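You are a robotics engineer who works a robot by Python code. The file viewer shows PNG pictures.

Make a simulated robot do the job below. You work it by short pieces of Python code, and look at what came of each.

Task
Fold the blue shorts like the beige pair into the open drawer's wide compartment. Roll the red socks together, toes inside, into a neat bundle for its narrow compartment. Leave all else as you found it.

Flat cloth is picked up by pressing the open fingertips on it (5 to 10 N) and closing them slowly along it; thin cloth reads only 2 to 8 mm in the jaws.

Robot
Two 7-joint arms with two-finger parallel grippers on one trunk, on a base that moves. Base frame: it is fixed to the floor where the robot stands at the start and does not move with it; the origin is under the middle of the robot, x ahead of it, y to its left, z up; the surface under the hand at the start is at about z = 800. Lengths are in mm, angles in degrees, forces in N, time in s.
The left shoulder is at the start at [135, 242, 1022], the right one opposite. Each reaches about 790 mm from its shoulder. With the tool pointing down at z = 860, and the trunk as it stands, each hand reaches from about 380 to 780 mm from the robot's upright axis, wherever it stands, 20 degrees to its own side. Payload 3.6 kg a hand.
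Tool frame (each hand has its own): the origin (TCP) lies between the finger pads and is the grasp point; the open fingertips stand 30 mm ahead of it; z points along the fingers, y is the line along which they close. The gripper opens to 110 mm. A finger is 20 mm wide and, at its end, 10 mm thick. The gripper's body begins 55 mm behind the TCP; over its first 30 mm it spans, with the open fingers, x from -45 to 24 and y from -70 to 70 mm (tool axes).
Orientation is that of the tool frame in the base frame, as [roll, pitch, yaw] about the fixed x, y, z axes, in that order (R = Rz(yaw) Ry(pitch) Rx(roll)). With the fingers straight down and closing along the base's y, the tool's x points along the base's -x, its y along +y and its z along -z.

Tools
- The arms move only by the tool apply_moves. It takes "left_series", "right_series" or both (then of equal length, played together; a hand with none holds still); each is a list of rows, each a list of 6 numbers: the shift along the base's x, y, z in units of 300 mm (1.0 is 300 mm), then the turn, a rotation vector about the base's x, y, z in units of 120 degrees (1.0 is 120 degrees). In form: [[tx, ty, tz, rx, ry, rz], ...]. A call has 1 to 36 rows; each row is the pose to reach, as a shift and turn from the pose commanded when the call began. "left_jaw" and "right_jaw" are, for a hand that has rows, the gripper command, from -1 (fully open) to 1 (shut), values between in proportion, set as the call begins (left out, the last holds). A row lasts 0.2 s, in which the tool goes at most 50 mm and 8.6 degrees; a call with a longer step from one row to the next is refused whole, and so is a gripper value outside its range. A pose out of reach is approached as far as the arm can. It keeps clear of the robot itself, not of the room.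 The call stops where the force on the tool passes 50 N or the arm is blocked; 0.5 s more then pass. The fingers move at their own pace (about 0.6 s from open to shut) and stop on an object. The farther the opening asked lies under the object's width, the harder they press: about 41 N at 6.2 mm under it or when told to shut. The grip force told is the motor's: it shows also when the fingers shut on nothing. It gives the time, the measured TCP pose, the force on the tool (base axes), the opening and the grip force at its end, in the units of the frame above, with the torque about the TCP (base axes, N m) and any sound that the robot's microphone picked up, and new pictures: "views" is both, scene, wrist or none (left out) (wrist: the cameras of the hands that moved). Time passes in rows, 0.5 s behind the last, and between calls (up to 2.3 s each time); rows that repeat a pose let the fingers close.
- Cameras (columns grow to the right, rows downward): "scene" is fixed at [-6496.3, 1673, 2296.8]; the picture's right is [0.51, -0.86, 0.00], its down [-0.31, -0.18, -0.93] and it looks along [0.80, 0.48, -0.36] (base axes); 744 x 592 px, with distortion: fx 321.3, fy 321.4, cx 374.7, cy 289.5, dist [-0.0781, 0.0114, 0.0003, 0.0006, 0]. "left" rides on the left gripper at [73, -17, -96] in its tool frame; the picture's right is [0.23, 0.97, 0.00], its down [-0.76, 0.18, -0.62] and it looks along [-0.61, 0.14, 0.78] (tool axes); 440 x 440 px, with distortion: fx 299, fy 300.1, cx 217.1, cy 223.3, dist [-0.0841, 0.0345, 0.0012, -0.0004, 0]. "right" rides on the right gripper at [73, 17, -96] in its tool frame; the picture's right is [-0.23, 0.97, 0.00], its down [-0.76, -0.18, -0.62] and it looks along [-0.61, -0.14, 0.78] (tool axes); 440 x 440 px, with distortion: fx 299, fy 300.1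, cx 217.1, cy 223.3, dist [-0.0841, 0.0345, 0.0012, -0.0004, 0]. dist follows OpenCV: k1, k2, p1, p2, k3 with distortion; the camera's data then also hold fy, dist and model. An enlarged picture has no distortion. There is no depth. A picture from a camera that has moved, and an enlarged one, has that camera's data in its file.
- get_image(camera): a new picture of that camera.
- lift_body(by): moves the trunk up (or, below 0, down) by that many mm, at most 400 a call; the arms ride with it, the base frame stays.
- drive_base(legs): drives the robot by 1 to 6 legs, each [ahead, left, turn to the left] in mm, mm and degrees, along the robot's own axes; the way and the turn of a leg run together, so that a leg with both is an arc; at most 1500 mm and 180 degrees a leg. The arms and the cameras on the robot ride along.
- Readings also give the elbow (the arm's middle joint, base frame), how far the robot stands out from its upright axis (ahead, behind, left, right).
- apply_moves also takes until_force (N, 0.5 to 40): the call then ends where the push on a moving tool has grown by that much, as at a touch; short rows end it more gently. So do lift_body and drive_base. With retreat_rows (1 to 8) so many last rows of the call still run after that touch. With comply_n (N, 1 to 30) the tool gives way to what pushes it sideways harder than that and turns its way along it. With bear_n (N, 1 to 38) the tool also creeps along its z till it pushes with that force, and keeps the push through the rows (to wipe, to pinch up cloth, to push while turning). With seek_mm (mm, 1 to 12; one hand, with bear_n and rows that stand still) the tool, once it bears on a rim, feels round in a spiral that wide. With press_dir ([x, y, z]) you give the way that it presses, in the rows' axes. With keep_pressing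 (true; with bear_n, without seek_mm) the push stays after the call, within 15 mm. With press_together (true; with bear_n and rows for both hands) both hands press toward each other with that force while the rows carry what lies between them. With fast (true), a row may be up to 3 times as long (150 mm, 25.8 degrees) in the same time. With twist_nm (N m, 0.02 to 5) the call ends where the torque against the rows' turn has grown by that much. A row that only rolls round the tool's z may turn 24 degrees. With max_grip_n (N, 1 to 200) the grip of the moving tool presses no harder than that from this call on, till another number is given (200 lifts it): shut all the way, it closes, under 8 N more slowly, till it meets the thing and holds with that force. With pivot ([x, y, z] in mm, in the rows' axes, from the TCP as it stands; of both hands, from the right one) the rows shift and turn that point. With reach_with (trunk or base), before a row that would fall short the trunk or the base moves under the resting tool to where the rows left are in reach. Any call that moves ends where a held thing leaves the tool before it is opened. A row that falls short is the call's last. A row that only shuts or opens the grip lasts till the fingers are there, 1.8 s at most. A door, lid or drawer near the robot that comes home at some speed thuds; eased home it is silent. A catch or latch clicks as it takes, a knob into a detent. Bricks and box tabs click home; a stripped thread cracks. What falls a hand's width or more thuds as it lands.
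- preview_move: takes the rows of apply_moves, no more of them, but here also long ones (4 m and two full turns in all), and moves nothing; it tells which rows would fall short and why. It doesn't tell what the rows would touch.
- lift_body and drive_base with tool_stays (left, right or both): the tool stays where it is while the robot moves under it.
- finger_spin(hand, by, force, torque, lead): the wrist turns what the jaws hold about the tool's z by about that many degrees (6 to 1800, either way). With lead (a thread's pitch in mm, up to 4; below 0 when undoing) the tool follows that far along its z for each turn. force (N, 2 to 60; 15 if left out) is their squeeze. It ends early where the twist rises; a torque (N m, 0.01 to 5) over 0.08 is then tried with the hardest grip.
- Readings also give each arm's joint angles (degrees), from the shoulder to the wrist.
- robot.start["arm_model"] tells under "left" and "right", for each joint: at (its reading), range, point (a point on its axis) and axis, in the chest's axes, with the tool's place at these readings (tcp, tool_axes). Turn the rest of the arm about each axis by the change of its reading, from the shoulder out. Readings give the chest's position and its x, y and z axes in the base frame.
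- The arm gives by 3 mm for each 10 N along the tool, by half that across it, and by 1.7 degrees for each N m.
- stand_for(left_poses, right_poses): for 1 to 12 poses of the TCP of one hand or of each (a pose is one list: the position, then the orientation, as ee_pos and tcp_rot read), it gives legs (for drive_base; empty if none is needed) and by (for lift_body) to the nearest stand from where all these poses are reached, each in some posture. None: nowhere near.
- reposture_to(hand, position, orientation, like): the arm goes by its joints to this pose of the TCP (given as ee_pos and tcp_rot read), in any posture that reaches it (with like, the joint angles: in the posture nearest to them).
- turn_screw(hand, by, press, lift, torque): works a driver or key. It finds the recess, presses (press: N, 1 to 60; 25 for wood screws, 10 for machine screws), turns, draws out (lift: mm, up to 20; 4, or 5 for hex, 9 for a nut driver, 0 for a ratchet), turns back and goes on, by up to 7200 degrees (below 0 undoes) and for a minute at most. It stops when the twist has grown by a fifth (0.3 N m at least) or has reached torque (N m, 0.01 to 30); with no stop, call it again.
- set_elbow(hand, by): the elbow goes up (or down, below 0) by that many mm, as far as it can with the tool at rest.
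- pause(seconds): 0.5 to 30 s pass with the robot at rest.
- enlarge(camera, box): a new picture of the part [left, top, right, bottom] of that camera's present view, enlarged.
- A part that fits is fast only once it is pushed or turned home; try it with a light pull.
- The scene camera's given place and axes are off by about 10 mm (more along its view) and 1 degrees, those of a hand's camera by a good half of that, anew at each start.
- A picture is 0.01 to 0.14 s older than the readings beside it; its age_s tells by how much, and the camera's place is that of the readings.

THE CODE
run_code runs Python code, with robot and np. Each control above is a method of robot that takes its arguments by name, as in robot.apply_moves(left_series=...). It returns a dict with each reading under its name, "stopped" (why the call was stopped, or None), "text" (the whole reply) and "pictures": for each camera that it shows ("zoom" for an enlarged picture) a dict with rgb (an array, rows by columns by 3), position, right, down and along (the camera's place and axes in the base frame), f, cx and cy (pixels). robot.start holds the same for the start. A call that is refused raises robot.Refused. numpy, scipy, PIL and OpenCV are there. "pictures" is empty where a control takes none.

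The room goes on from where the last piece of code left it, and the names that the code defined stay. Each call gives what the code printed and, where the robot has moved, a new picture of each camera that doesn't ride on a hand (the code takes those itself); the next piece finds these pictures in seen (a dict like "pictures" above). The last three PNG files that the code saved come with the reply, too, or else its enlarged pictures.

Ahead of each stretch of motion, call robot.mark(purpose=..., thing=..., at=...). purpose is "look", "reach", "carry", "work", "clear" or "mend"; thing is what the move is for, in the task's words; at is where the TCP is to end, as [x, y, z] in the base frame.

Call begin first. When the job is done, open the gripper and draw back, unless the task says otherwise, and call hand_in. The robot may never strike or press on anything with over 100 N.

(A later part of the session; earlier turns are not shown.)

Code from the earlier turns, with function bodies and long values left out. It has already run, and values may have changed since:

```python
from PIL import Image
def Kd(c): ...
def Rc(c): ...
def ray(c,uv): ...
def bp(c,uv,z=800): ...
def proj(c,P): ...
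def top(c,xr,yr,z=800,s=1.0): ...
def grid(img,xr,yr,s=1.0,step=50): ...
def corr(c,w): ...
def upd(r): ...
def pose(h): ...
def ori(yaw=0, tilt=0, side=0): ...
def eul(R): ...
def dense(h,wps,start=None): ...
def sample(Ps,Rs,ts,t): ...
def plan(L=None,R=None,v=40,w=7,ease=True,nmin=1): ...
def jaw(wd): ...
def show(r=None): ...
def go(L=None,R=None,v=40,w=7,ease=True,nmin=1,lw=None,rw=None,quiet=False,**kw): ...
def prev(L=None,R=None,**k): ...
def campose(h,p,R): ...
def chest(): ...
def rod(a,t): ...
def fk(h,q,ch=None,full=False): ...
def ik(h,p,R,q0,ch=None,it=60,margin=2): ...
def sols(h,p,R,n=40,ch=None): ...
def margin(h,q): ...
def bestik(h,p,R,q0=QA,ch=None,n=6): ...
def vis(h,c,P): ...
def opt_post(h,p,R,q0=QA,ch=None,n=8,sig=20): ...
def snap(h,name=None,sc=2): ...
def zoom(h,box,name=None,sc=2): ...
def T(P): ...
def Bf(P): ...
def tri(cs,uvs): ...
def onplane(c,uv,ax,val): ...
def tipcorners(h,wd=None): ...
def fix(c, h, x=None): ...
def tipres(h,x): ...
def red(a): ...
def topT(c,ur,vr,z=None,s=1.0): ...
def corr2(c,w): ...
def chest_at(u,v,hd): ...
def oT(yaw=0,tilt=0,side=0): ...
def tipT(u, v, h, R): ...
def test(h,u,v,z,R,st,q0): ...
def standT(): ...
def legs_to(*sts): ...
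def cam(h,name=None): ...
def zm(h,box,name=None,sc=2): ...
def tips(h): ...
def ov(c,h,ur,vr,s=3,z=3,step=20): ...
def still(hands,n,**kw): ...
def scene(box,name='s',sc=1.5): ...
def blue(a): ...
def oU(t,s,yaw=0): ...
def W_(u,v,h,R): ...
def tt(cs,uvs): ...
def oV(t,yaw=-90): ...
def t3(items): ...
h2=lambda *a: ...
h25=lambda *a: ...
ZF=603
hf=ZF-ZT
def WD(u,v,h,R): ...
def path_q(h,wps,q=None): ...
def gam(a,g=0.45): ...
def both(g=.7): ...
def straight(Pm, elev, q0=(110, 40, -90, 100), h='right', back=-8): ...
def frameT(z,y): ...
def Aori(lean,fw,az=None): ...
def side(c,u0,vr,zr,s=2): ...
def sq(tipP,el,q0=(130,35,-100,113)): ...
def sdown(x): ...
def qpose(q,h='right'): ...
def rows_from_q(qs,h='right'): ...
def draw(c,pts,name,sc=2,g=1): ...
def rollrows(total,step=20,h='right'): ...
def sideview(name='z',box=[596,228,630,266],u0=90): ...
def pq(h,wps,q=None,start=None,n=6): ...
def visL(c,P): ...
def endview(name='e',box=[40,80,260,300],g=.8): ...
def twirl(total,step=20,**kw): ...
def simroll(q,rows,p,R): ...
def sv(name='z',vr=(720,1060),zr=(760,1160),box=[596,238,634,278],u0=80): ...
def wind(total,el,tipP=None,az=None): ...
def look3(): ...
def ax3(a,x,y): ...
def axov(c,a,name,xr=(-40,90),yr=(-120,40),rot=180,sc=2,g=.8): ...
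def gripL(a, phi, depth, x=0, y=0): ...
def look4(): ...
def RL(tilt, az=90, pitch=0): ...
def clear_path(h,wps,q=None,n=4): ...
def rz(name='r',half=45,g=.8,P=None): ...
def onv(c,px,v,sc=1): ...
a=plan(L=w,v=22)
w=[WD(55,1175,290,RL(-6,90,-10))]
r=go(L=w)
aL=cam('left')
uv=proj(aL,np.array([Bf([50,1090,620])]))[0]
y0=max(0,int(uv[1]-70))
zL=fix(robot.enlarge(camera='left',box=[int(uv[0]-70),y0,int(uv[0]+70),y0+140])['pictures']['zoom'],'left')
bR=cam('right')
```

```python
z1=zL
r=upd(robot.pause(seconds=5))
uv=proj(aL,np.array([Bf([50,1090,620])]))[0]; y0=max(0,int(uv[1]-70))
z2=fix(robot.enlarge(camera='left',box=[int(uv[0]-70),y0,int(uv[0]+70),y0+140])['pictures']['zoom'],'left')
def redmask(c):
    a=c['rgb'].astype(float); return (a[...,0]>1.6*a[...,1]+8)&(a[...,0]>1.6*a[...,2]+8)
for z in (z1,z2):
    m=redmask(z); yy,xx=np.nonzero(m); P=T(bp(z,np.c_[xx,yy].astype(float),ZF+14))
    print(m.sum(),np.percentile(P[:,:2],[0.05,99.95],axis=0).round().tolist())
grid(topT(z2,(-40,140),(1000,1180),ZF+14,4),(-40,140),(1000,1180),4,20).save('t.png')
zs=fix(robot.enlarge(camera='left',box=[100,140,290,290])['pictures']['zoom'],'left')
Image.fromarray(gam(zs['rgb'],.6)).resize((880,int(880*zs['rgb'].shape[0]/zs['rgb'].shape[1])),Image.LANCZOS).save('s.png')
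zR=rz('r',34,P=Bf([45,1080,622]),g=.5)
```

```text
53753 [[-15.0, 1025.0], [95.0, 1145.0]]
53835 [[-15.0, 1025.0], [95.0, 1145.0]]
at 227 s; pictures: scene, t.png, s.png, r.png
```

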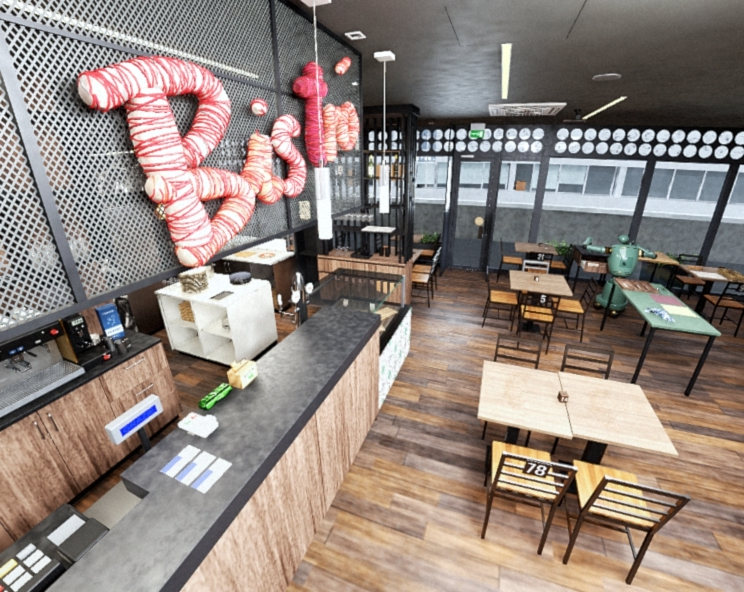

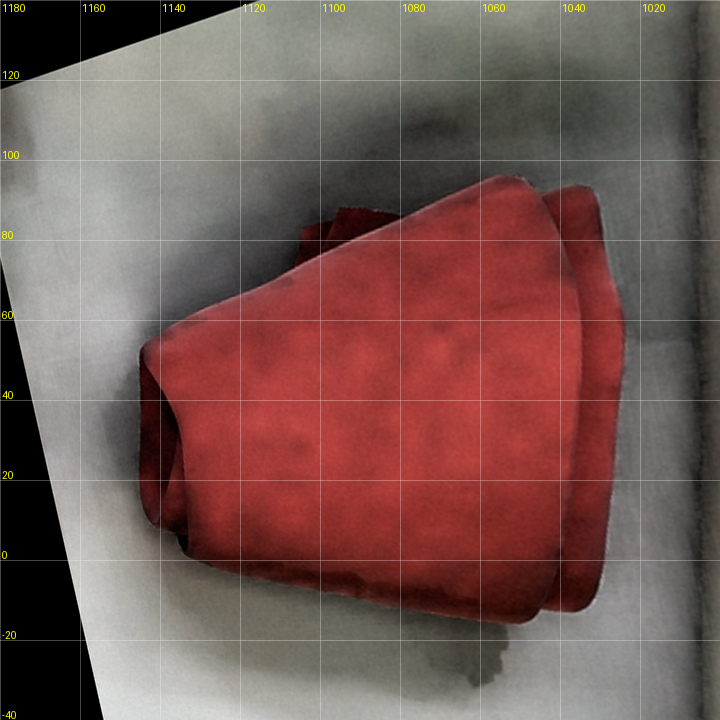

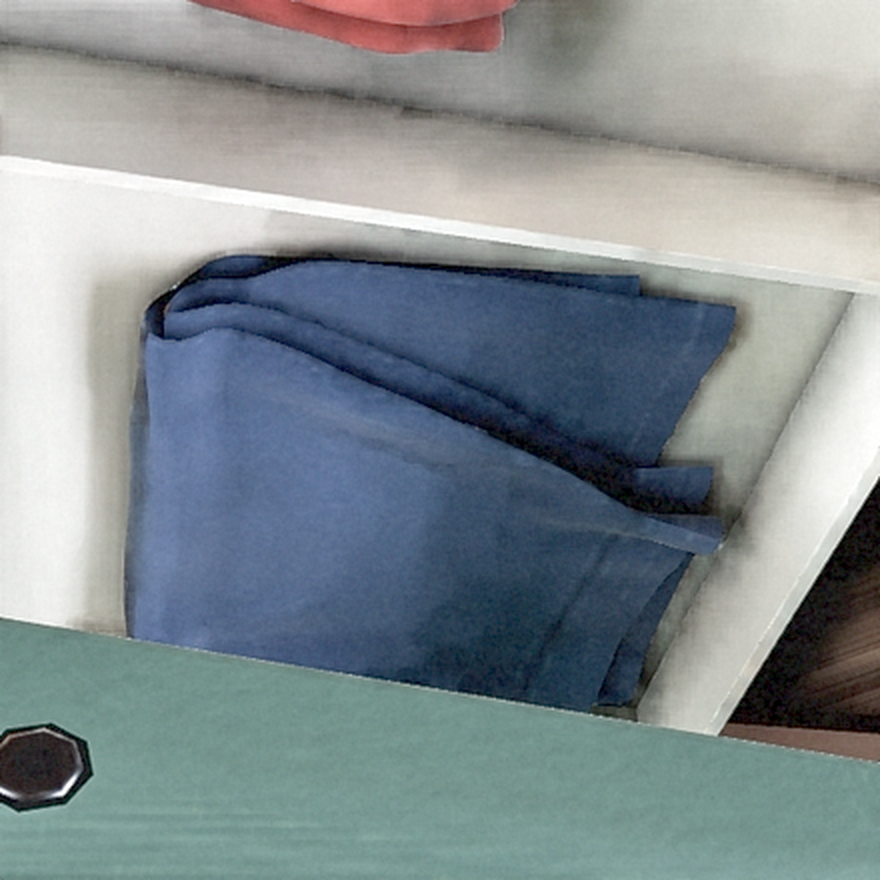

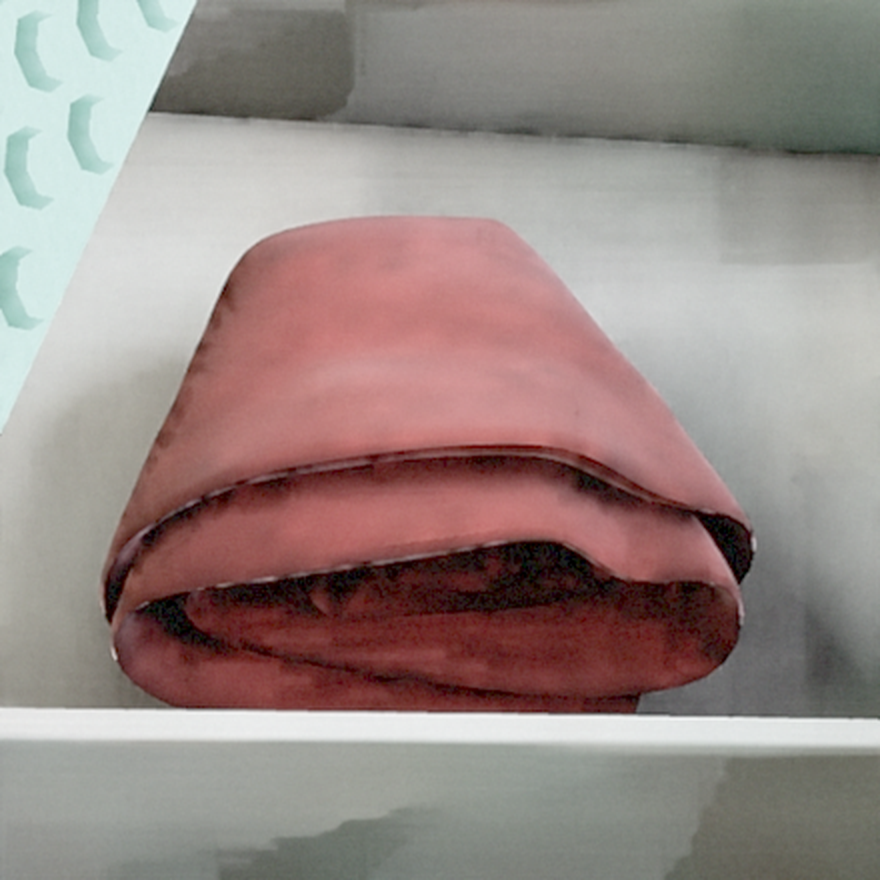

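Request:
hand_in()

```text
Handed in.
```

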